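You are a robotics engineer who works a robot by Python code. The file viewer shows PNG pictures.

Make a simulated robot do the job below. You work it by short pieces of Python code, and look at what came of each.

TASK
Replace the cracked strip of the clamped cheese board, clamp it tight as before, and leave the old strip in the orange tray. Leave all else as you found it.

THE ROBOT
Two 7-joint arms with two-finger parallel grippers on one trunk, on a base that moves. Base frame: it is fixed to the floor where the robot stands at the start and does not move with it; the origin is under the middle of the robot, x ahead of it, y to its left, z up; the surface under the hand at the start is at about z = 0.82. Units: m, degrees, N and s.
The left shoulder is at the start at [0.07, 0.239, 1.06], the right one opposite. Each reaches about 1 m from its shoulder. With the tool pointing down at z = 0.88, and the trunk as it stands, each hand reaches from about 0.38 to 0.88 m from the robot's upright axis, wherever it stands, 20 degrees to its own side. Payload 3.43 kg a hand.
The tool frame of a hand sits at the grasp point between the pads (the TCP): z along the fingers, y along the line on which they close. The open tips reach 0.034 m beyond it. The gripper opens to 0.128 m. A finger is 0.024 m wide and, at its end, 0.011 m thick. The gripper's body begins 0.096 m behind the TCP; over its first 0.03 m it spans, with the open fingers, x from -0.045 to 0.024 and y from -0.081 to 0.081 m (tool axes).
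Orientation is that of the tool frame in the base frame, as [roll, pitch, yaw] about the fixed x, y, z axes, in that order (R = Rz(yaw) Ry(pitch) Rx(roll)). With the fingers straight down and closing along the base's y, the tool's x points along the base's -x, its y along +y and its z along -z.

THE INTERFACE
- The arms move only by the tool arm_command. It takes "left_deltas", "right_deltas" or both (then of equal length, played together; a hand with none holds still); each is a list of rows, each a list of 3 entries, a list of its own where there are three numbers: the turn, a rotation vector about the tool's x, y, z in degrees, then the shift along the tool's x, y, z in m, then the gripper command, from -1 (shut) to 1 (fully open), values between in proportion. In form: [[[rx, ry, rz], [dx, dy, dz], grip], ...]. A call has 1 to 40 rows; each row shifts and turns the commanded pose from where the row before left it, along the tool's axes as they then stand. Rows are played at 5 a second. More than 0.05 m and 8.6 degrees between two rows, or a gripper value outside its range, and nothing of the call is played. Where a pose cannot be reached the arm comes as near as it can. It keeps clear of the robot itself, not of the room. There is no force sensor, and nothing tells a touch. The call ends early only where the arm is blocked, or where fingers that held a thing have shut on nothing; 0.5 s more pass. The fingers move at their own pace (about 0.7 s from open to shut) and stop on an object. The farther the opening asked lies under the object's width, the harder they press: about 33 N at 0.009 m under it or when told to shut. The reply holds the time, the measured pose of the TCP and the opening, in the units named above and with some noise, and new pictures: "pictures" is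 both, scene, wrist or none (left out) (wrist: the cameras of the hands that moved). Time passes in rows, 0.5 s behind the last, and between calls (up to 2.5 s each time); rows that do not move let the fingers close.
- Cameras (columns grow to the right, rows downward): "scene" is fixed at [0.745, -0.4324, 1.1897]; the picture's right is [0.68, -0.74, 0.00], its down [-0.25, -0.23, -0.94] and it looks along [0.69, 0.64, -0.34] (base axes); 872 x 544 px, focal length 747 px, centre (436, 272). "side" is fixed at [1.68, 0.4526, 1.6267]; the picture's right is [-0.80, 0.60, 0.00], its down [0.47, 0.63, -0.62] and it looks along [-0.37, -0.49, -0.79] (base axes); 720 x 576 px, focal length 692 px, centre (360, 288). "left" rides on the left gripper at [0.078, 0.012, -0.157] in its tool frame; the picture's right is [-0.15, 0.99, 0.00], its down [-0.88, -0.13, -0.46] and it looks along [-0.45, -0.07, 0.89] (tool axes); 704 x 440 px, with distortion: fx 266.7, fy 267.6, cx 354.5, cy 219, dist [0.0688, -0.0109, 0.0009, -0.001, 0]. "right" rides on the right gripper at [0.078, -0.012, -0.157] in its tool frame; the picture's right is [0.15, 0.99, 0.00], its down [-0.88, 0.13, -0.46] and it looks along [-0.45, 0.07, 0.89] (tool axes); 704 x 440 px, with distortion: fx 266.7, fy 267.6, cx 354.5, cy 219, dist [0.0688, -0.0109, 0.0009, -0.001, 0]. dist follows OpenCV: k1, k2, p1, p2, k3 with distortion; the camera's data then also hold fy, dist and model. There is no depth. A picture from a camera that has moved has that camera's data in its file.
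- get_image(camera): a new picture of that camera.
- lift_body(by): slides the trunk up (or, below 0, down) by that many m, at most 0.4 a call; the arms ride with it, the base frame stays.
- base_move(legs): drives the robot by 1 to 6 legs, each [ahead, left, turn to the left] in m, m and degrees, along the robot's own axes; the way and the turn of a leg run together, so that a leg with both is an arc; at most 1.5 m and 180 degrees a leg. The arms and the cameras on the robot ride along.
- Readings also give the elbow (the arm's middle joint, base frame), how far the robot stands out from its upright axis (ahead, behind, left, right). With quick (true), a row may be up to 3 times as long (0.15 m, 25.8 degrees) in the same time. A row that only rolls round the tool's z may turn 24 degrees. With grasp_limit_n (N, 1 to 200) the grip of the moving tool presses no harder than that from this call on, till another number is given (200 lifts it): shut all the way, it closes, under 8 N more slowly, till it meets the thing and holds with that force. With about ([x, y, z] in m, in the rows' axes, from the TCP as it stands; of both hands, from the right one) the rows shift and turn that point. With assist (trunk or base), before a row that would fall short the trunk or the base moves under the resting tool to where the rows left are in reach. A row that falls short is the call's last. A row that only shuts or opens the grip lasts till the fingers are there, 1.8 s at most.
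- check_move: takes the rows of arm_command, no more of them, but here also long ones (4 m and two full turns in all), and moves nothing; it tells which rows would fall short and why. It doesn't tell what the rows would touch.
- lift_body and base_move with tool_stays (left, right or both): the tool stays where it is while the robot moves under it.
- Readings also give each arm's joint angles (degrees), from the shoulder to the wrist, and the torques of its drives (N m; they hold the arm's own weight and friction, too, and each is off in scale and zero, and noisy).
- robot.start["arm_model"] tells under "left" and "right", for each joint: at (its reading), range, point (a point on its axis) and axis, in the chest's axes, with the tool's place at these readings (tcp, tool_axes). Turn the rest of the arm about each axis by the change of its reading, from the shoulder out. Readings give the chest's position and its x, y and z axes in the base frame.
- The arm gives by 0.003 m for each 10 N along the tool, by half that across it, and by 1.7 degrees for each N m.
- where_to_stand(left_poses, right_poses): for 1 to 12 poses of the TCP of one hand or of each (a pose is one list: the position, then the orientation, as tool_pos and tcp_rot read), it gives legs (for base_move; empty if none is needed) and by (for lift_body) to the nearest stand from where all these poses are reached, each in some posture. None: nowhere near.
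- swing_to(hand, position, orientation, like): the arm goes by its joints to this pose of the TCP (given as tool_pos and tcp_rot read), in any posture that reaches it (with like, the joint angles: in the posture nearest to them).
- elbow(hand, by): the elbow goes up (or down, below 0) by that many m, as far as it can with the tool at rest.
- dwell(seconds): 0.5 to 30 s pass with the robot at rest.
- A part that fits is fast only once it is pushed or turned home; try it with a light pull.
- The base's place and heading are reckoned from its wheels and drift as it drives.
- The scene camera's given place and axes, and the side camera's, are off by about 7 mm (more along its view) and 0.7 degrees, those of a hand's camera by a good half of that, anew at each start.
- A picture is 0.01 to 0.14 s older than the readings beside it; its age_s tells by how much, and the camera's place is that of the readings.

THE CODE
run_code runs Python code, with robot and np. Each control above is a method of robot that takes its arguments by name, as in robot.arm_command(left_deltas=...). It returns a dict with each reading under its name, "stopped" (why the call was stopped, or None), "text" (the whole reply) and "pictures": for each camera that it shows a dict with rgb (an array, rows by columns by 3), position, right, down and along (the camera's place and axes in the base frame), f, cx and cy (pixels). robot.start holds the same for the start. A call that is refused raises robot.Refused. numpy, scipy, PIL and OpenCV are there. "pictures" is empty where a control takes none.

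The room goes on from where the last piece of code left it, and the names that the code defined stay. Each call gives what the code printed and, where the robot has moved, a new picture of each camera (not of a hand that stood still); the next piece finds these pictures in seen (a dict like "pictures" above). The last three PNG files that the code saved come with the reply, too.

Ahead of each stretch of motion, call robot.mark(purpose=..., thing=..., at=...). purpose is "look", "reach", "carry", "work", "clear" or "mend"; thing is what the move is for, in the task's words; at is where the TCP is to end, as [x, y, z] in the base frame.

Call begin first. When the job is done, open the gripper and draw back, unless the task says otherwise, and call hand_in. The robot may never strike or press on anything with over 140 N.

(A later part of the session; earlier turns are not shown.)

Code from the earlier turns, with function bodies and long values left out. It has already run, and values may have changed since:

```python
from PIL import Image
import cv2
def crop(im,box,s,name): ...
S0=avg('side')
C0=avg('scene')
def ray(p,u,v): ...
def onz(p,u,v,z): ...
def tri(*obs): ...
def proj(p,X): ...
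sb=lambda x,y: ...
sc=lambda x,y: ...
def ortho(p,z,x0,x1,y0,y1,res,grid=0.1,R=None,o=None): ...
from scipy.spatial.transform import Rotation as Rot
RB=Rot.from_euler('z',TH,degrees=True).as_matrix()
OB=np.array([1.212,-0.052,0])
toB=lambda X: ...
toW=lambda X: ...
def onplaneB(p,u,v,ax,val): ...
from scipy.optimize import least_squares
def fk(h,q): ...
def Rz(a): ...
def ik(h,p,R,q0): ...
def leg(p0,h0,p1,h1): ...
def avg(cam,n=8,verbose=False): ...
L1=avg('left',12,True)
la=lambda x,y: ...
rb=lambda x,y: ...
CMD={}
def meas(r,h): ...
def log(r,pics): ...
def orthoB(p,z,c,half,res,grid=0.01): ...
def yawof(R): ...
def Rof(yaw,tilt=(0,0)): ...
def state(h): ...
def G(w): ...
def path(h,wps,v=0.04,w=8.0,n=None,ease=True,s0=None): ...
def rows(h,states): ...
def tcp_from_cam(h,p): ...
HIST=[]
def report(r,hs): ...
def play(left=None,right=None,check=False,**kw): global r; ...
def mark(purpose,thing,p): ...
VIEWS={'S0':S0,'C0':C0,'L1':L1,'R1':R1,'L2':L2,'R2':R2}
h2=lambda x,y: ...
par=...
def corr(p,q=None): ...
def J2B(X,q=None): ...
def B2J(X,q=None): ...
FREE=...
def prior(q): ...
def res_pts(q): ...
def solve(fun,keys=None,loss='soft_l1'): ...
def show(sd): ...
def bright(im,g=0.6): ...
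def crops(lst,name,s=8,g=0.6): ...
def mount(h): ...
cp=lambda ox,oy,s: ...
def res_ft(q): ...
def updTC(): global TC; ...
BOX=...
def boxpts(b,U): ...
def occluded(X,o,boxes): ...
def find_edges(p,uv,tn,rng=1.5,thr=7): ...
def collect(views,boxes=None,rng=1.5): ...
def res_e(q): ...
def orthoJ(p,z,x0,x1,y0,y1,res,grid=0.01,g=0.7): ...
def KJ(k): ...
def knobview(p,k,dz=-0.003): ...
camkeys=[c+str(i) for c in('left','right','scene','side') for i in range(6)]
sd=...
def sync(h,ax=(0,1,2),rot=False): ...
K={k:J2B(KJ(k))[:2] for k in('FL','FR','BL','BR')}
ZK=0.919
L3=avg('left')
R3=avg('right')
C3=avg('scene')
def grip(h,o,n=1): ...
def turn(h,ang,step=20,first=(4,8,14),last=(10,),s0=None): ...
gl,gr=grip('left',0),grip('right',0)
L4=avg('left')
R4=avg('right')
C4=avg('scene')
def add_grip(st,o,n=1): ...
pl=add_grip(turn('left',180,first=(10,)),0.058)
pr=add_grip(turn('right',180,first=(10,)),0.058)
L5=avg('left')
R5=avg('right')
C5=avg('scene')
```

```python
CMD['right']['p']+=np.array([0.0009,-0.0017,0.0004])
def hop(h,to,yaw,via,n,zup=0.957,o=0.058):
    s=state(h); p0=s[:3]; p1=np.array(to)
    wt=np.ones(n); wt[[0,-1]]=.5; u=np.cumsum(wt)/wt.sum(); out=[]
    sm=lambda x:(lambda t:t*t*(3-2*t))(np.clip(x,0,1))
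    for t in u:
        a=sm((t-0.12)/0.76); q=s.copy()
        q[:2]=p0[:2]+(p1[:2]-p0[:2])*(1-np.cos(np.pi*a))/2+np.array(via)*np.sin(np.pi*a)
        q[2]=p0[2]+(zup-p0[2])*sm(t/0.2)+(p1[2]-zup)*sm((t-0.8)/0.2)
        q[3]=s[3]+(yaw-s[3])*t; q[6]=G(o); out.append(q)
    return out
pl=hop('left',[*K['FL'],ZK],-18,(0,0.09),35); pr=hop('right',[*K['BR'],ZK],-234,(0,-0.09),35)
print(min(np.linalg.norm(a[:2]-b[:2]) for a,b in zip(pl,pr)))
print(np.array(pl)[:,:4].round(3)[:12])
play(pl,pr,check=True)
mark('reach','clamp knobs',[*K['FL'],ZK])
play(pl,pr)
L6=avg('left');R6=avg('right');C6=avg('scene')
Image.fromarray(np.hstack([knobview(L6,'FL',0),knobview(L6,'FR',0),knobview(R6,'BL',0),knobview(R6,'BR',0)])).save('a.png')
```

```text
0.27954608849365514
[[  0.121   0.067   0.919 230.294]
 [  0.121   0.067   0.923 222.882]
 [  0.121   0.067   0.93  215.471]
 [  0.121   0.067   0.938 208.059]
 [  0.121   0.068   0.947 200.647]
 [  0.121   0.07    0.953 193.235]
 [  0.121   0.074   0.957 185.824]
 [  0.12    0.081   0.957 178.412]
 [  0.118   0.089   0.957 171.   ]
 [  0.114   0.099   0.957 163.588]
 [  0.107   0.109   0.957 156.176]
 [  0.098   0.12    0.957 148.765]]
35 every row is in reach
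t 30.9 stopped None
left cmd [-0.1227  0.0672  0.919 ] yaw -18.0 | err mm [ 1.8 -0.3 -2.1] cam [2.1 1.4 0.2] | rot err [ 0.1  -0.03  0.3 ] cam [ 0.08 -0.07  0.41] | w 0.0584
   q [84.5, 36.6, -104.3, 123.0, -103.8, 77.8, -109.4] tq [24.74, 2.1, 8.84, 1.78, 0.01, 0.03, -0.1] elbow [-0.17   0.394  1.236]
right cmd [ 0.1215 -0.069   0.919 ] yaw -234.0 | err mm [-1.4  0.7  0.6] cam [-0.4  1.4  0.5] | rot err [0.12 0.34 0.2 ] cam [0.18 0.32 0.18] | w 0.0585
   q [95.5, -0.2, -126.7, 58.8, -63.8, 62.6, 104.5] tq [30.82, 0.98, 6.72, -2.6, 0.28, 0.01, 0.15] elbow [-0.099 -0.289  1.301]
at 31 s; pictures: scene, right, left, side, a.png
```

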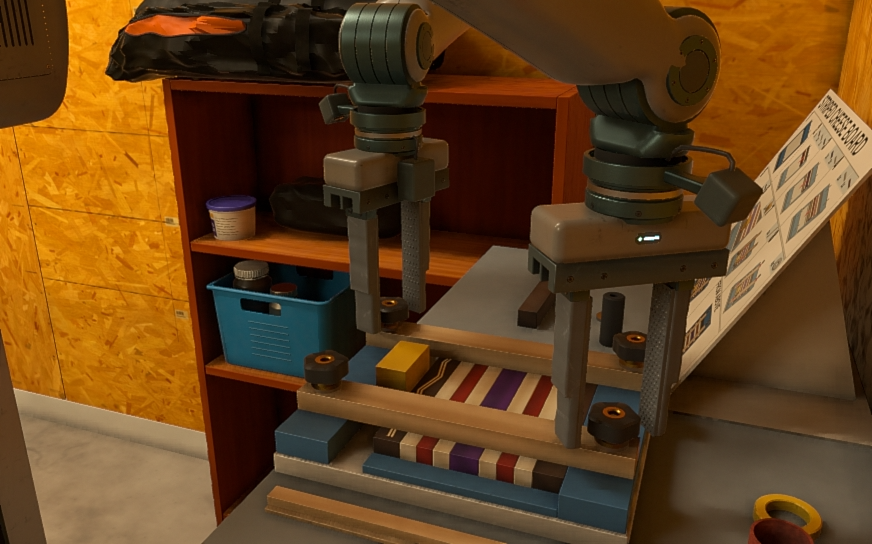

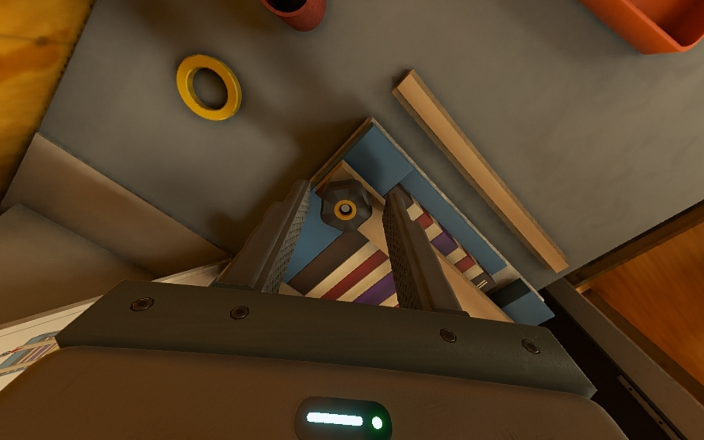

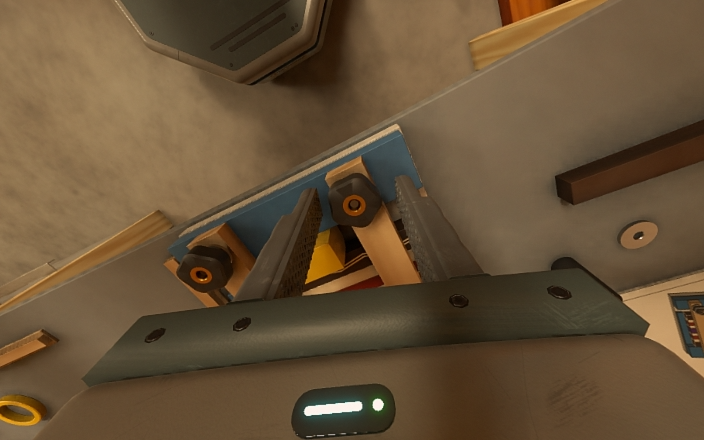

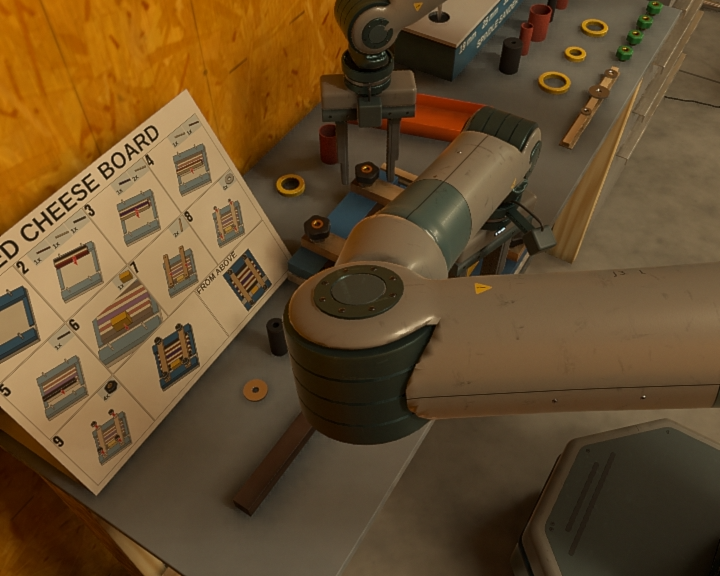

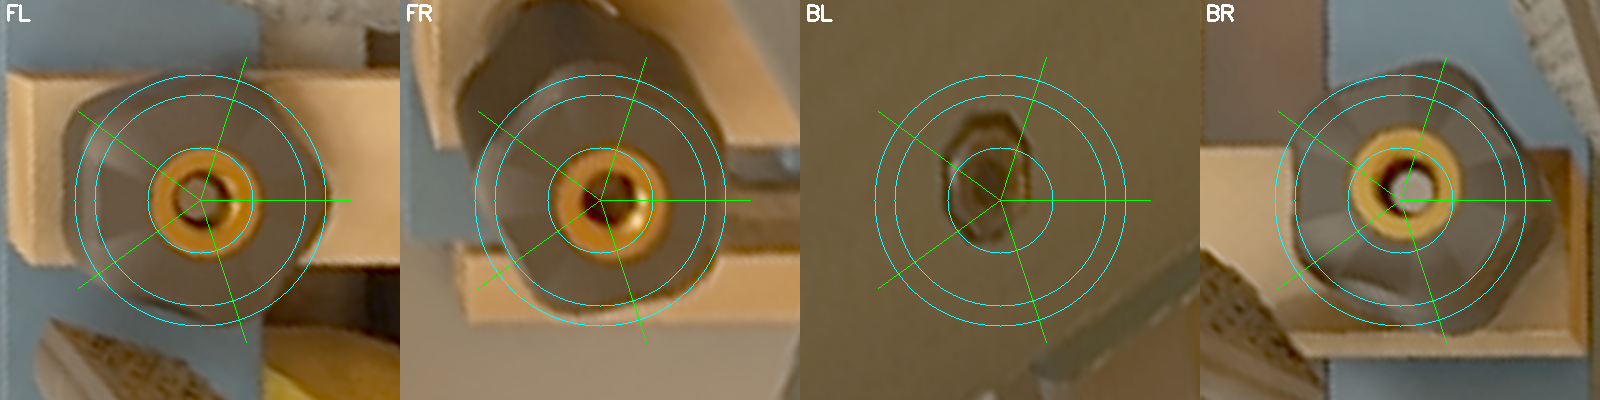

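```python
def cam_at(h,pic,p=None,R=None):
    "picture with the camera put at a given (default: commanded) tool pose, corrected"
    c=CMD[h]; p=c['p'] if p is None else p; R=Rof(c['yaw'],c['tilt']) if R is None else R
    t,Rm=mount(h); o=dict(pic); o['cam']=h; o['position']=toW(p+R@t); o['right'],o['down'],o['along']=(RB@R@Rm).T; return o
def ringc(p,uv,rad=16):
    u,v=int(uv[0]),int(uv[1]); im=cv2.resize(p['rgb'][v-rad:v+rad,u-rad:u+rad],None,fx=6,fy=6,interpolation=cv2.INTER_CUBIC).astype(float)
    s=im[...,0]-im[...,2]; yy,xx=np.mgrid[:12*rad,:12*rad]; ins=np.hypot(xx-6*rad,yy-6*rad)<6*rad
    th=(np.percentile(s[ins],88)+np.percentile(s[ins],25))/2
    cs,_=cv2.findContours(((s>th)&ins).astype(np.uint8),cv2.RETR_EXTERNAL,cv2.CHAIN_APPROX_NONE)
    (x,y),ax,_=cv2.fitEllipse(max(cs,key=cv2.contourArea)); return np.array([u-rad+(x+.5)/6,v-rad+(y+.5)/6]),np.array(ax)/6
def knob_off(h,pic,z=0.904):
    uv,ax=ringc(pic,(356,205) if h=='left' else (346,210)); uv,ax=ringc(pic,uv)
    X=toB(onz(corr(cam_at(h,pic)),*uv,z)); return X-CMD[h]['p'],uv,ax
for h,ps in (('left',(L3,L4,L5,L6)),('right',(R3,R4,R5,R6))):
    for p in ps:
        d,uv,ax=knob_off(h,p); print(h,(Rof(CMD[h]['yaw']).T@d*1e3).round(1),uv,ax)
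dl=knob_off('left',L6)[0]*[1,1,0]; dr=knob_off('right',R6)[0]*[1,1,0]; print(dl,dr)
```

```text
left [ 0.2  0.8 15. ] [358.3679 206.174 ] [20.8955 22.6402]
left [ 0.   0.1 15. ] [357.5082 206.4867] [20.8755 22.6286]
left [-1.3 -0.4 15. ] [357.0606 208.2406] [20.8926 22.8784]
left [ 1.1 -2.  15. ] [354.2927 205.5442] [20.8979 22.6296]
right [ 0.2 -0.6 15. ] [346.6686 210.3503] [20.6632 22.512 ]
right [ 0.1 -0.3 15. ] [347.1142 210.6492] [20.4611 22.1942]
right [-1.6  0.  15. ] [347.2076 212.7266] [20.1478 22.3466]
right [ 0.3 -1.6 15. ] [345.398  210.1191] [20.4308 22.3368]
[-0.0016 -0.0016 -0.    ] [ 0.0015  0.0007 -0.    ]
at 31 s; pictures: none, as the robot has not moved
```

```python
CMD['left']['p']-=dl; CMD['right']['p']-=dr
mark('work','clamp knobs',[*K['FL'],ZK])
gl=add_grip(path('left',[dict(p=[*K['FL'],ZK],o=0.045)],n=1),0); gr=add_grip(path('right',[dict(p=[*K['BR'],ZK],o=0.045)],n=1),0)
pl=add_grip(gl+turn('left',252,s0=gl[-1]),0.058); pr=add_grip(gr+turn('right',252,s0=gr[-1]),0.058)
play(pl,pr)
L7=avg('left');R7=avg('right');C7=avg('scene')
print(knob_off('left',L7,.905),knob_off('right',R7,.905))
Image.fromarray(np.hstack([knobview(L7,'FL',0.001),knobview(C7,'FR',0.001),knobview(C7,'BL',0.001),knobview(R7,'BR',0.001)])).save('a.png')
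```

```text
t 35.2 stopped None
left cmd [-0.1227  0.0672  0.919 ] yaw 234.0 | err mm [ 0.3 -1.1 -0.5] cam [-0.5 -0.1  0.1] | rot err [-0.3   0.09  0.2 ] cam [-0.35  0.04  0.23] | w 0.0584
   q [66.5, 37.5, -81.4, 123.4, -109.0, 94.8, 137.8] tq [22.98, 3.01, 8.78, 3.1, -0.07, -0.07, -0.17] elbow [-0.193  0.395  1.14 ]
right cmd [ 0.1215 -0.069   0.919 ] yaw 18.0 | err mm [-0.2 -0.2 -0.5] cam [ 0.8  0.6 -0.1] | rot err [-0.16 -0.16 -0.2 ] cam [-0.18 -0.25 -0.12] | w 0.0585
   q [87.9, 3.9, -108.3, 59.2, -82.6, 72.9, -143.2] tq [30.02, -0.87, 7.32, -0.49, 0.47, 0.16, 0.3] elbow [-0.097 -0.314  1.254]
(array([ 0.0011, -0.0007, -0.014 ]), array([359.1991, 206.7464]), array([20.8991, 22.7824])) (array([ 0.0013,  0.0012, -0.014 ]), array([348.1754, 213.3289]), array([20.1743, 22.3558]))
at 35 s; pictures: scene, right, left, side, a.png
```

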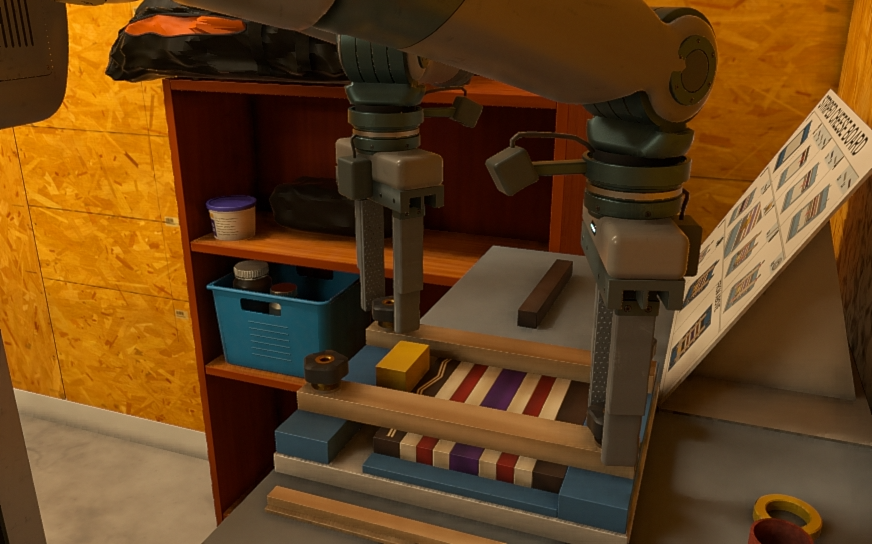

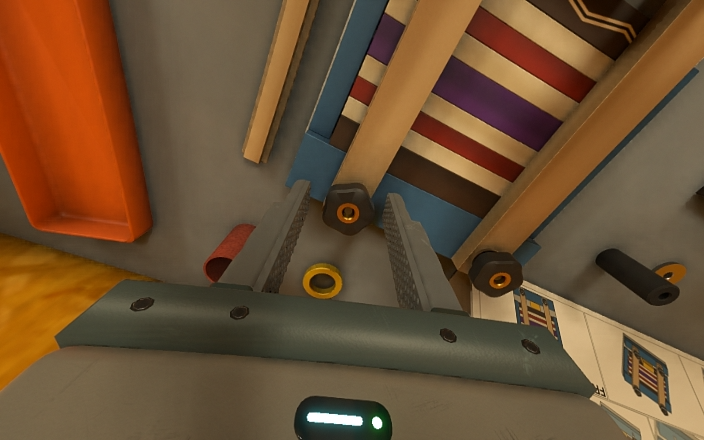

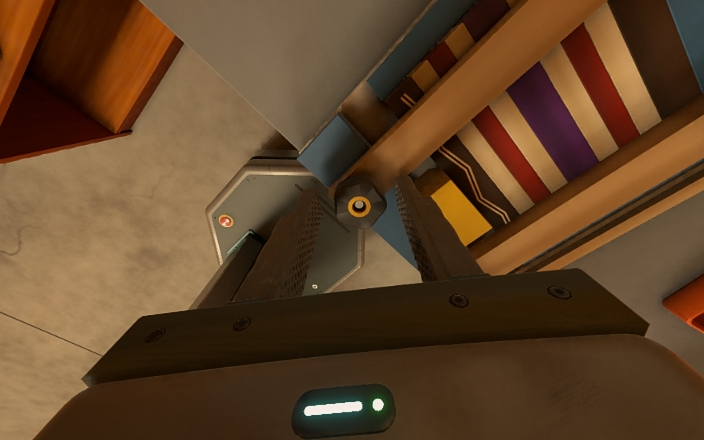

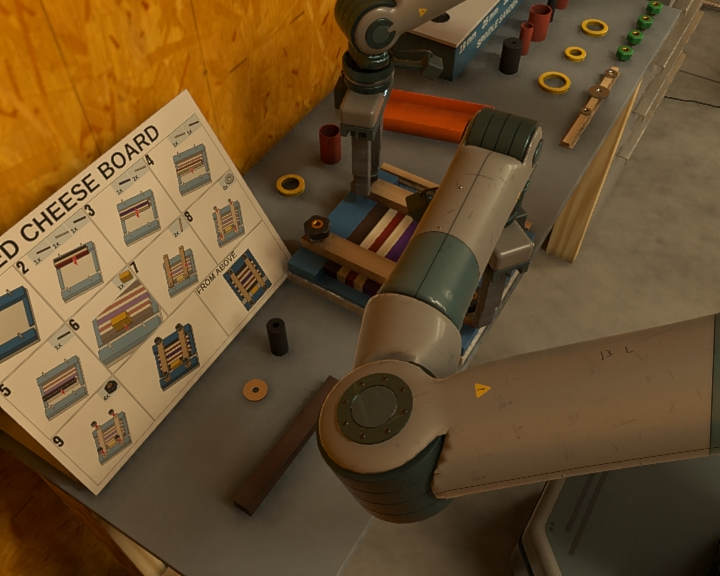

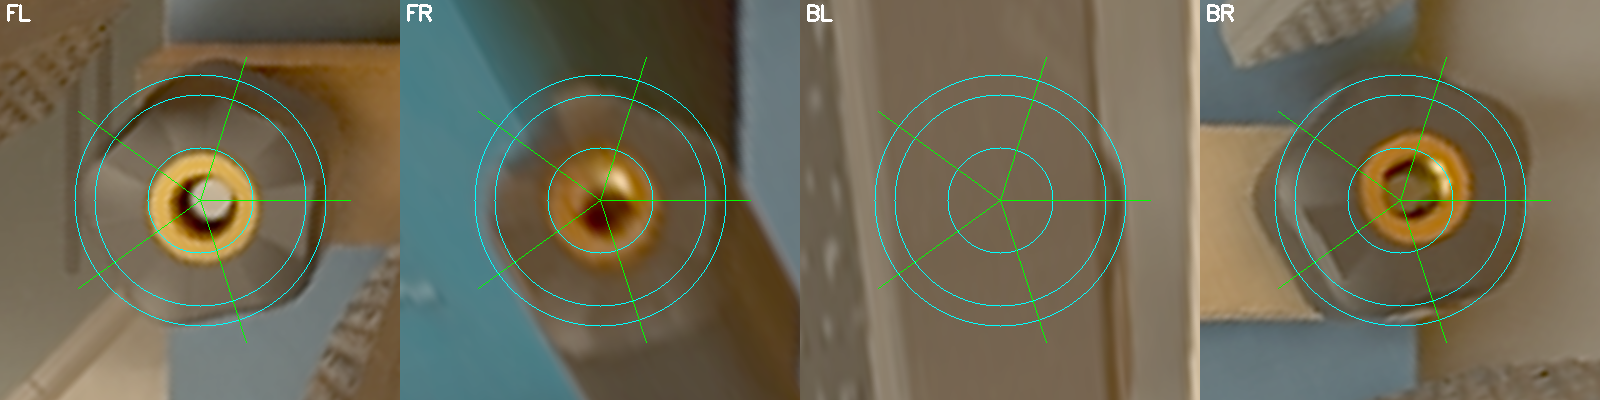

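```python
WP=J2B([par['wx'],0,0]); print(WP)
ZW=0.900
pl=path('left',[dict(dp=[0,0,0.03],yaw=215),dict(p=[-0.10,0.035,0.965],yaw=150),dict(p=[WP[0],WP[1],0.945],yaw=96,o=0.052),dict(p=[WP[0],WP[1],ZW],yaw=90,v=0.015)],v=0.025)
pr=path('right',[dict(dp=[0,0,0.032],yaw=10),dict(p=[0.10,-0.19,0.985],yaw=-25),dict(p=[0.0,-0.28,0.985],yaw=-90,o=0)],v=0.035)
print(len(pl),len(pr),[round(np.linalg.norm(a[:2]-pr[min(i,len(pr)-1)][:2]),2) for i,a in enumerate(pl)])
play(pl,pr,check=True)
mark('reach','wedge',[WP[0],WP[1],ZW])
play(pl,pr)
L8=avg('left');R8=avg('right');C8=avg('scene')
crops([(L8,(250,110,460,290))],'a.png',6)
```

```text
[-0.079  -0.001   0.8389]
22 16 [np.float64(0.28), np.float64(0.28), np.float64(0.29), np.float64(0.3), np.float64(0.31), np.float64(0.33), np.float64(0.33), np.float64(0.33), np.float64(0.33), np.float64(0.33), np.float64(0.33), np.float64(0.33), np.float64(0.32), np.float64(0.32), np.float64(0.31), np.float64(0.3), np.float64(0.3), np.float64(0.29), np.float64(0.29), np.float64(0.29), np.float64(0.29), np.float64(0.29)]
22 every row is in reach
t 40.6 stopped None
left cmd [-0.079 -0.001  0.9  ] yaw 90.0 | err mm [-1.5 -0.9 -0.7] cam [-0.7 -1.8  1.6] | rot err [-0.1  0.4  0.2] cam [-0.09  0.43  0.16] | w 0.0521
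   q [74.8, 27.1, -92.8, 110.9, -106.0, 85.7, -5.3] tq [26.36, 2.08, 9.76, 2.58, 0.0, -0.01, -0.13] elbow [-0.147  0.329  1.174]
right cmd [ 0.    -0.28   0.985] yaw -90.0 | err mm [-0.2 -0.7 -1.8] cam [ 0.3 -1.2 -0.9] | rot err [-0.1 -0.2 -0.1] cam [-0.16 -0.18 -0.16] | w 0.0
   q [104.0, 36.3, -119.2, 104.5, -84.2, 67.3, -25.5] tq [23.79, -2.64, 9.45, -0.25, 0.4, 0.09, 0.12] elbow [-0.17  -0.544  1.348]
at 41 s; pictures: scene, right, left, side, a.png
```

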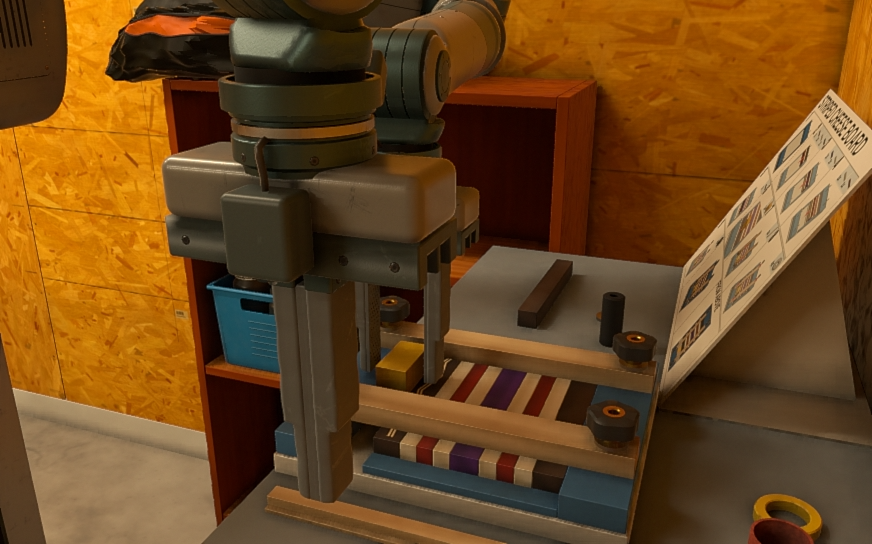

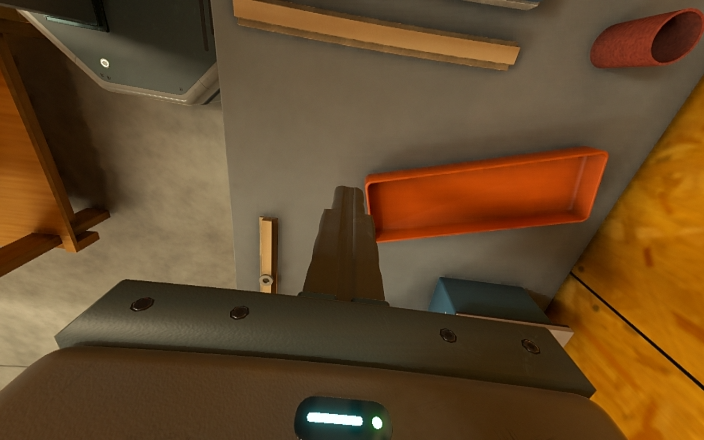

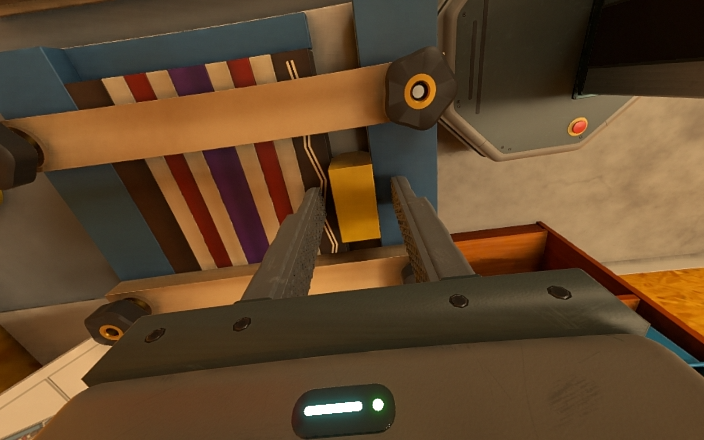

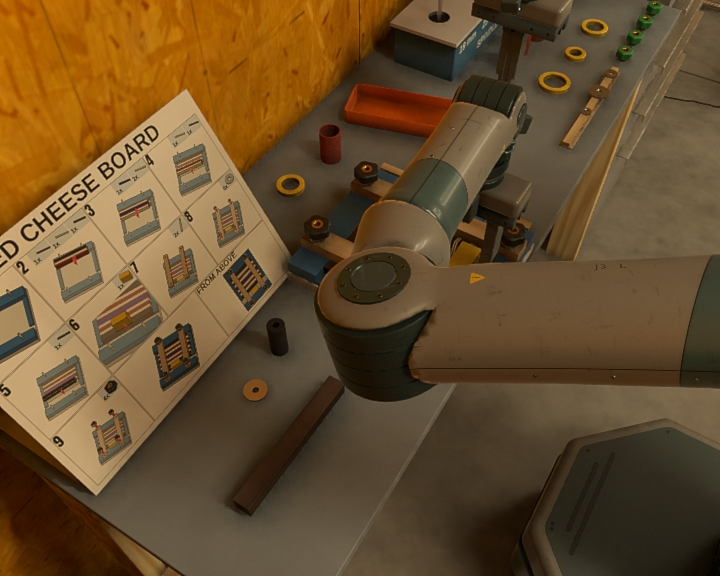

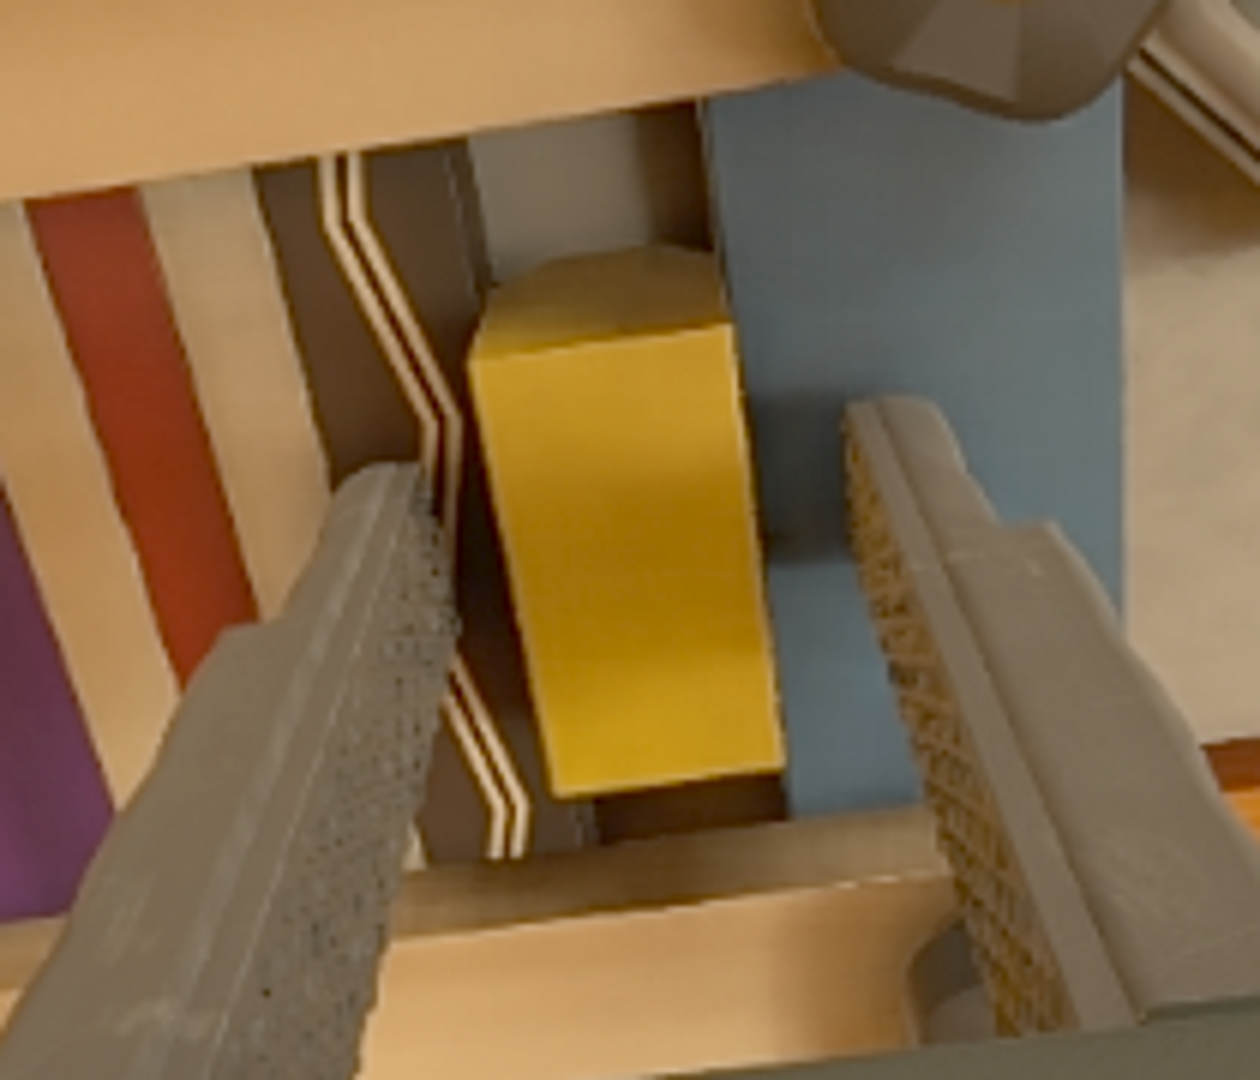

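```python
def locate(h,pic,boxes=('fb','ff','strips','s1','s2','c1','c2'),p0=None,R0=None,vis=None):
    c=CMD[h]; p0=c['p'].copy() if p0 is None else p0; R0=Rof(c['yaw'],c['tilt']) if R0 is None else R0
    x=np.zeros(6); mk=lambda x:cam_at(h,pic,p0+x[:3],Rot.from_rotvec(x[3:]).as_matrix()@R0)
    for rng in (4.5,3,1.5,1.5):
        VIEWS['tmp']=mk(x); E=collect(['tmp'],boxes,rng); del VIEWS['tmp']
        X=np.vstack([toW(J2B(boxpts(eval(BOX[k],{},par),U))) for v,k,U,uv,n in E]); UV=np.vstack([e[3] for e in E]); N=np.vstack([e[4] for e in E])
        f=lambda x:np.r_[((proj(corr(mk(x)),X)-UV)*N).sum(1)/(0.3*rng),np.tile(np.r_[x[:3]/0.006,x[3:]/0.012],9)]
        s=least_squares(f,x,x_scale=1e-3,loss='cauchy'); x=s.x
    print(h,'located: dp mm',(x[:3]*1e3).round(2),'drot deg',np.degrees(x[3:]).round(2),'n',len(X),'med px %.2f'%(np.median(np.abs(s.fun[:len(X)]))*.45))
    o=mk(x); o['tp']=p0+x[:3]; o['tR']=Rot.from_rotvec(x[3:]).as_matrix()@R0
    return o
L8l=locate('left',L8)
for h,p,k,y in (('left',L3,'BL',-18),('left',L4,'BL',54),('left',L7,'FL',234),('right',R3,'FR',-198),('right',R4,'FR',-126),('right',R7,'BR',18)): locate(h,p,p0=np.r_[K[k],ZK],R0=Rof(y))
a=cp(250,110,6)
W0=np.array([toB(onz(corr(L8l),*a(*uv),par['jz']+par['wh'])) for uv in ((469,359),(732,323),(784,767),(555,797))]); print(B2J(W0),W0.mean(0)-L8l['tp'])
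```

```text
left located: dp mm [-1.08 -0.34  0.54] drot deg [-0.17  0.39  0.04] n 377 med px 0.16
left located: dp mm [-0.08 -0.81 -0.24] drot deg [ 0.04 -0.08  0.12] n 373 med px 0.12
left located: dp mm [ 0.38 -0.23 -0.52] drot deg [ 0.09  0.2  -0.27] n 253 med px 0.09
left located: dp mm [-0.79  0.84  0.53] drot deg [-0.35 -0.27  0.23] n 393 med px 0.15
right located: dp mm [ 0.11 -0.17 -0.5 ] drot deg [ 0.04  0.18 -0.21] n 351 med px 0.18
right located: dp mm [ 0.18  0.34 -0.6 ] drot deg [-0.21 -0.19 -0.18] n 273 med px 0.11
right located: dp mm [-0.84 -0.57 -1.6 ] drot deg [-0.08 -0.34 -0.32] n 399 med px 0.19
[[-0.0639 -0.0291  0.0451]
 [-0.0935 -0.0288  0.0451]
 [-0.0931  0.0286  0.0451]
 [-0.0637  0.0287  0.0451]] [ 0.0009  0.0002 -0.0165]
at 41 s; pictures: none, as the robot has not moved
```

```python
def setcmd(h,dp=(0,0,0),drot=(0,0,0)):
    c=CMD[h]; c['p']=c['p']+np.array(dp)*1e-3; c['tilt']=c['tilt']+np.array(drot[:2]); c['yaw']+=drot[2]
setcmd('left',(-1.0,-0.5,0.3),(-0.12,0.4,0.12))
mark('work','wedge',[WP[0],WP[1],ZW+0.014])
g=add_grip(path('left',[dict(p=[WP[0],WP[1],ZW],yaw=90.1,tilt=(0,0),o=0.04)],n=1),0)
play(g+path('left',[dict(dp=[0,0,0.014])],v=0.003,s0=g[-1]))
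L9=avg('left');C9=avg('scene')
crops([(L9,(250,110,460,290))],'a.png',6); crops([(C8,(350,310,530,400)),(C9,(350,310,530,400))],'b.png',6)
```

```text
t 43.1 stopped None
left cmd [-0.079 -0.001  0.914] yaw 90.1 | err mm [0.9 0.3 0.1] cam [0.3 1.2 0.9] | rot err [-0.1 -0.2  0.1] cam [-0.13 -0.06  0.1 ] | w 0.029
   q [75.9, 27.5, -92.1, 111.9, -105.3, 86.6, -4.8] tq [26.48, 2.31, 9.57, 2.57, -0.05, 0.02, -0.13] elbow [-0.146  0.332  1.18 ]
at 43 s; pictures: scene, left, side, a.png, b.png
```

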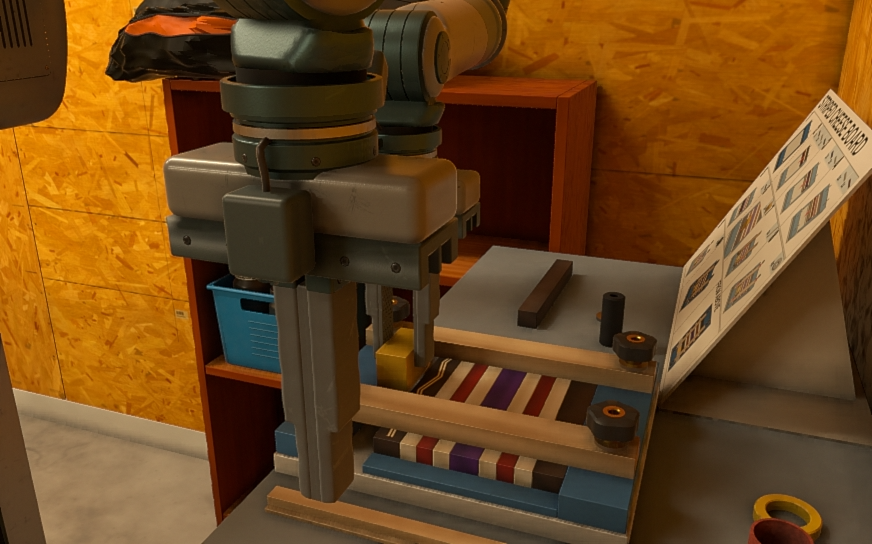

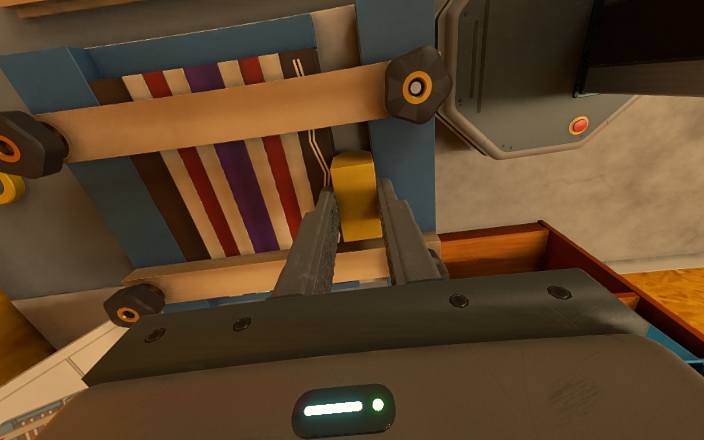

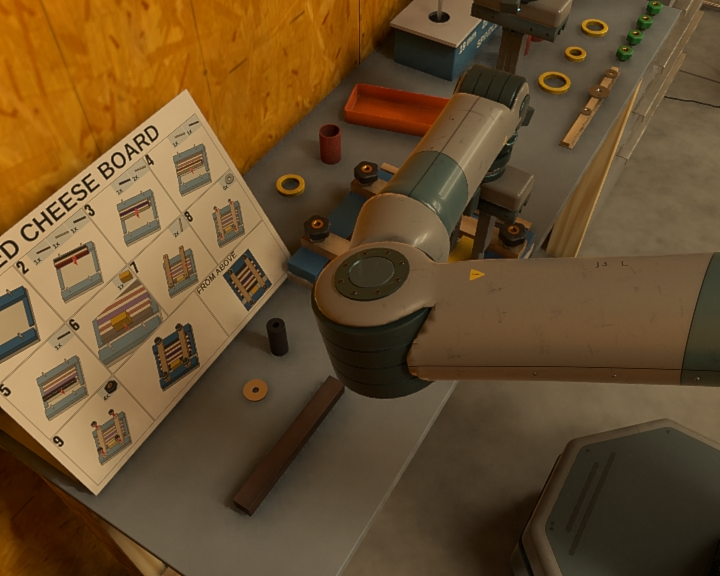

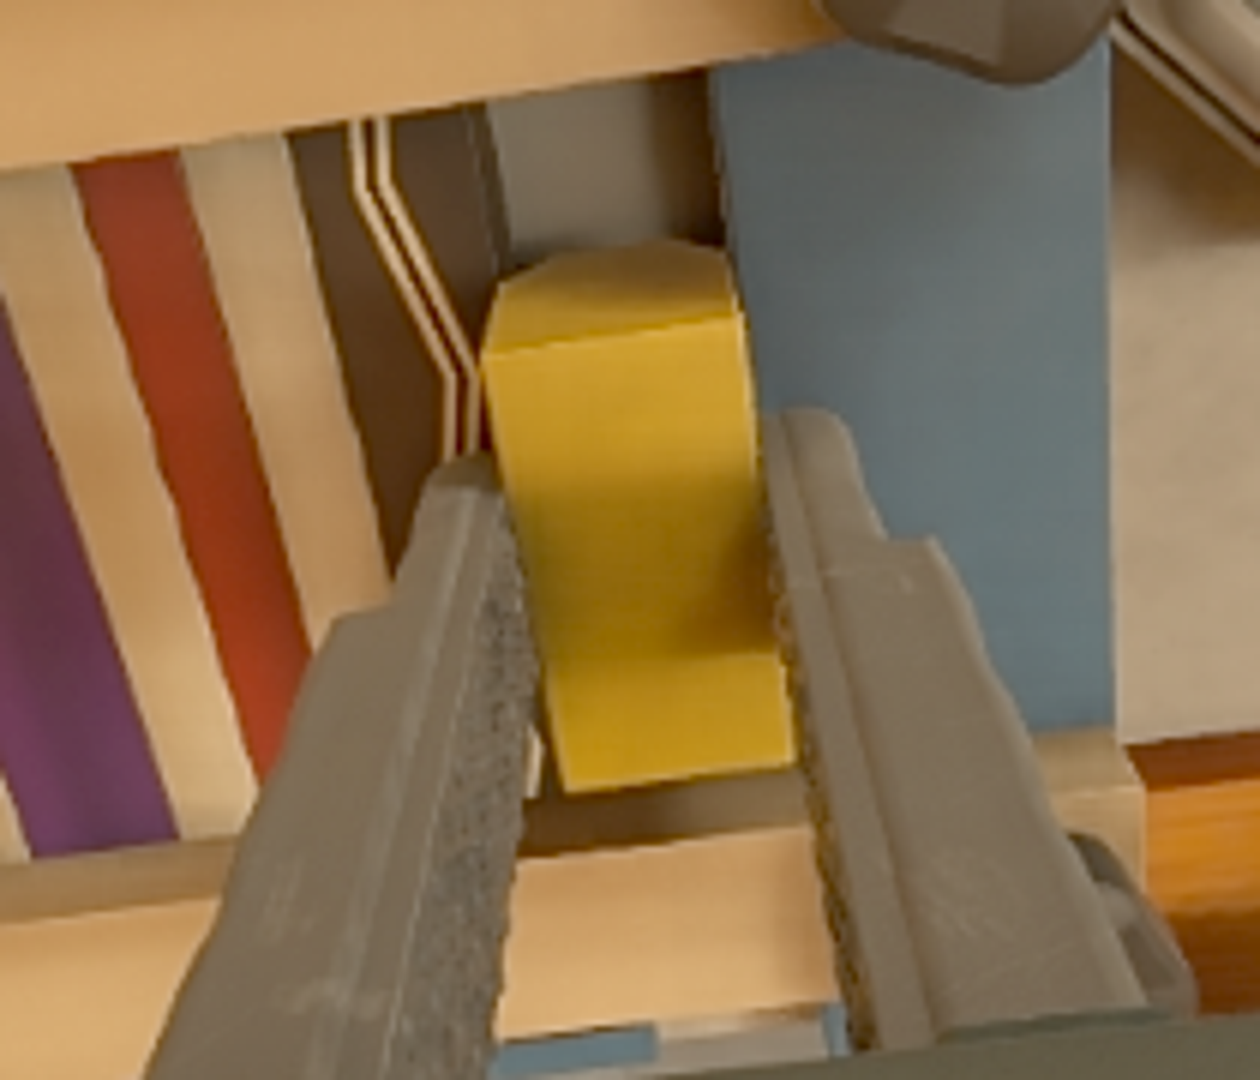

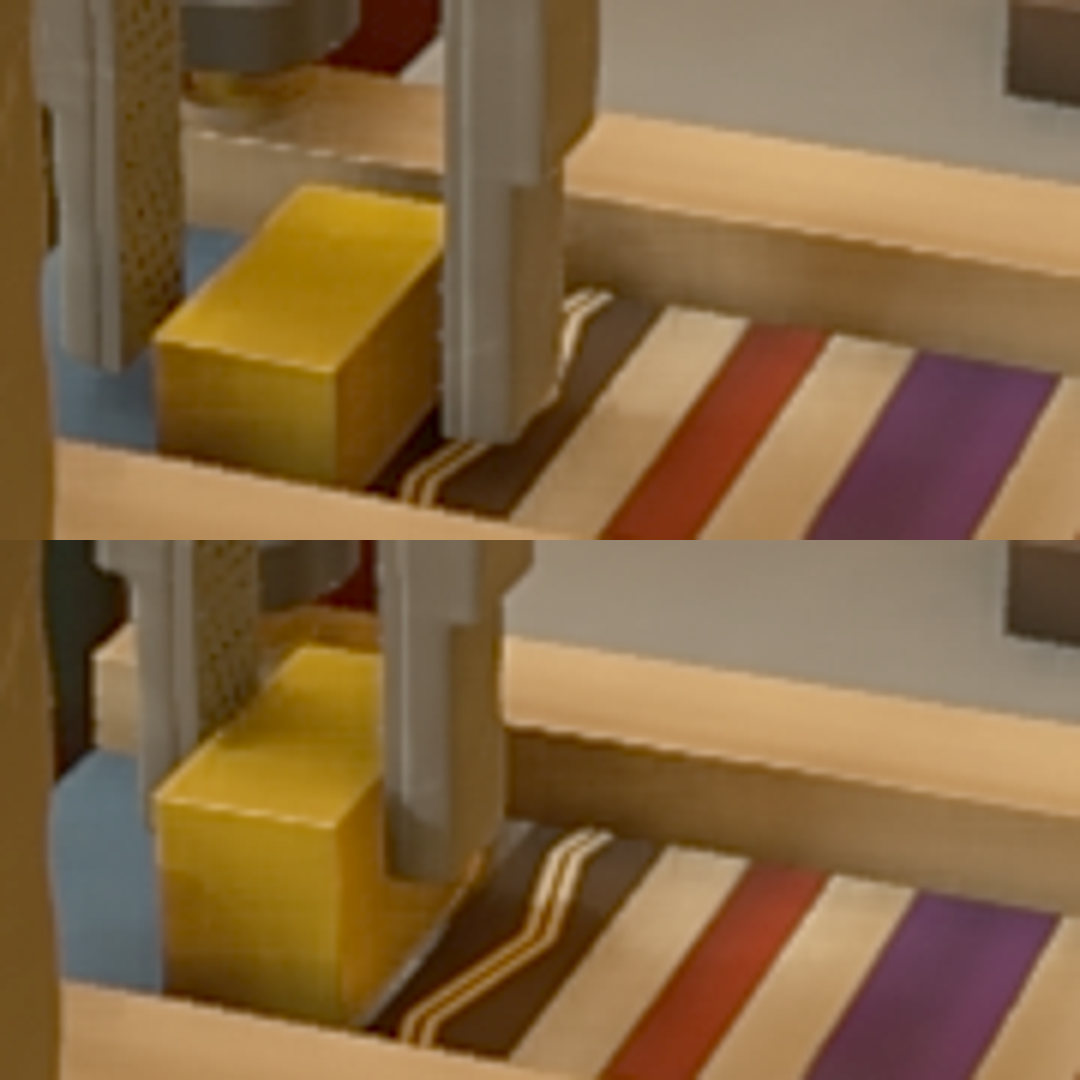

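```python
L9c=corr(cam_at('left',L9))
for uv in ((548,258),(668,239),(497,287),(727,252)): print(onplaneB(L9c,*a(*uv),1,WP[1]-0.029)-CMD['left']['p'])
ZT=0.820
def orthoBB(p,z,x0,x1,y0,y1,res,grid=0.02,g=0.7):
    p=corr(p); p['rgb']=bright(p['rgb'],g)
    return ortho(p,z,x0,x1-1e-9,y0+1e-9,y1,res,grid,RB,OB)
Image.fromarray(np.hstack([orthoBB(p,0.8405,-0.06,0.11,0.10,0.46,0.0004) for p in (S0,C0,L1,L4)])).save('a.png')
Image.fromarray(np.hstack([orthoBB(p,z,-0.02,0.3,-0.42,-0.12,0.0005) for p,z in ((S0,.85),(R8,.85))])).save('b.png')
print(toB(tri((corr(S0),255,390),(corr(L1),*la(1006,457)),(corr(L6),638,235.5))[0]))
```

```text
[ 0.0089 -0.029  -0.0588]
[-0.0075 -0.029  -0.0594]
[ 0.0149 -0.029  -0.0467]
[-0.0149 -0.029  -0.0472]
[0.0698 0.299  0.8225]
at 43 s; pictures: a.png, b.png
```

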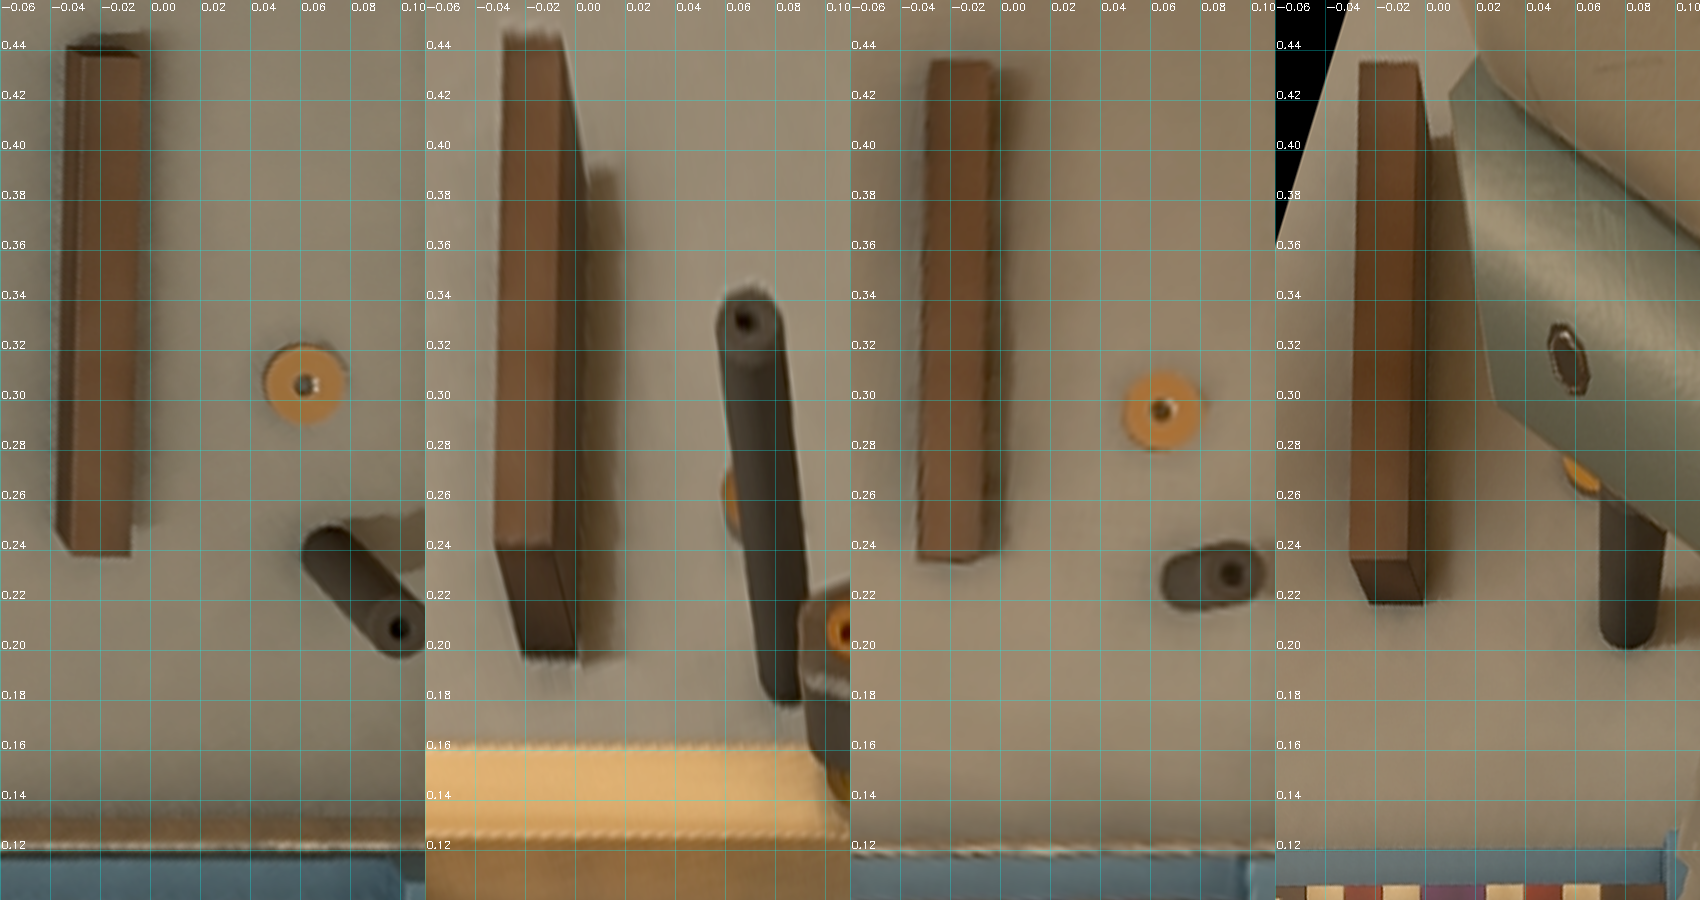

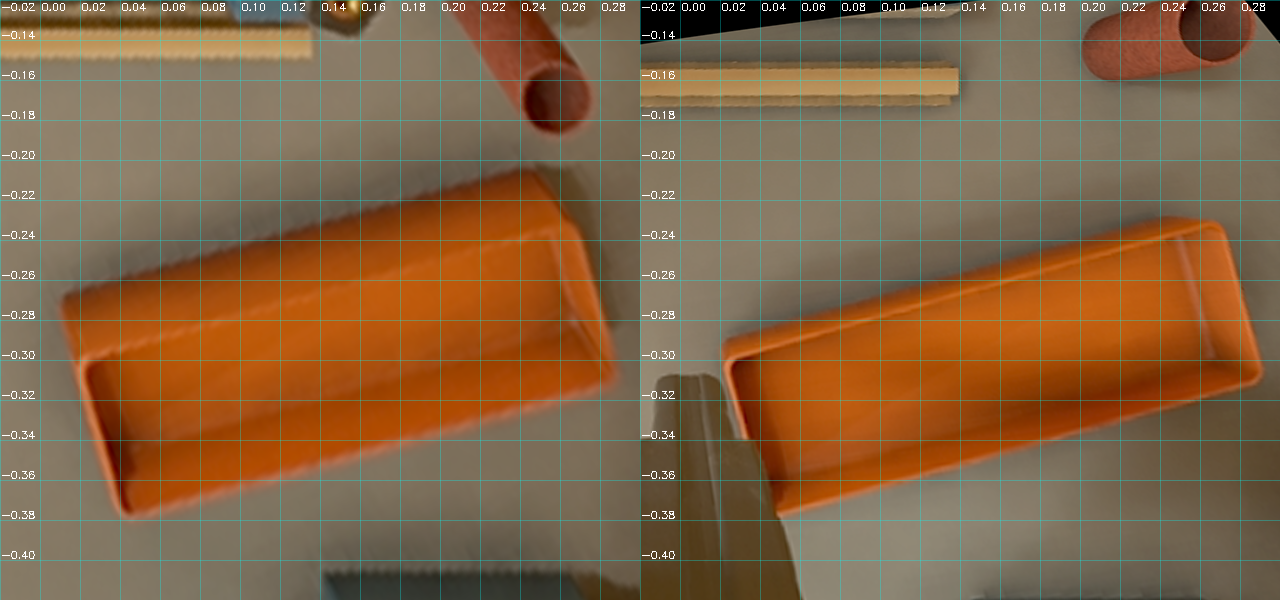

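```python
WPUT=np.array([0.035,0.170,0.880])
pl=path('left',[dict(p=[-0.078,0,0.94]),dict(p=[-0.02,0.06,0.965]),dict(p=[0.033,0.165,0.945]),dict(p=WPUT+[0,0,0.012],v=0.025),dict(p=WPUT,v=0.006)],v=0.035)
mark('carry','wedge',WPUT)
play(pl)
L10=avg('left');C10=avg('scene');S10=avg('side')
crops([(L10,(250,110,460,290))],'a.png',5); crops([(C10,(490,270,640,380))],'b.png',6)
locate('left',L10);
```

```text
t 46.1 stopped None
left cmd [0.035 0.17  0.88 ] yaw 90.1 | err mm [-0.7  0.2  3. ] cam [-0.6  0.2  2.8] | rot err [-0.1 -0.2  0.1] cam [-0.09 -0.11 -0.08] | w 0.029
   q [74.6, 40.5, -90.6, 92.8, -102.6, 79.7, -36.5] tq [24.99, 2.97, 8.87, 1.65, -0.41, -0.36, -0.05] elbow [-0.197  0.416  1.187]
left located: dp mm [-0.66 -0.77  1.49] drot deg [ 0.43  0.36 -0.1 ] n 229 med px 0.24
at 46 s; pictures: scene, left, side, a.png, b.png
```

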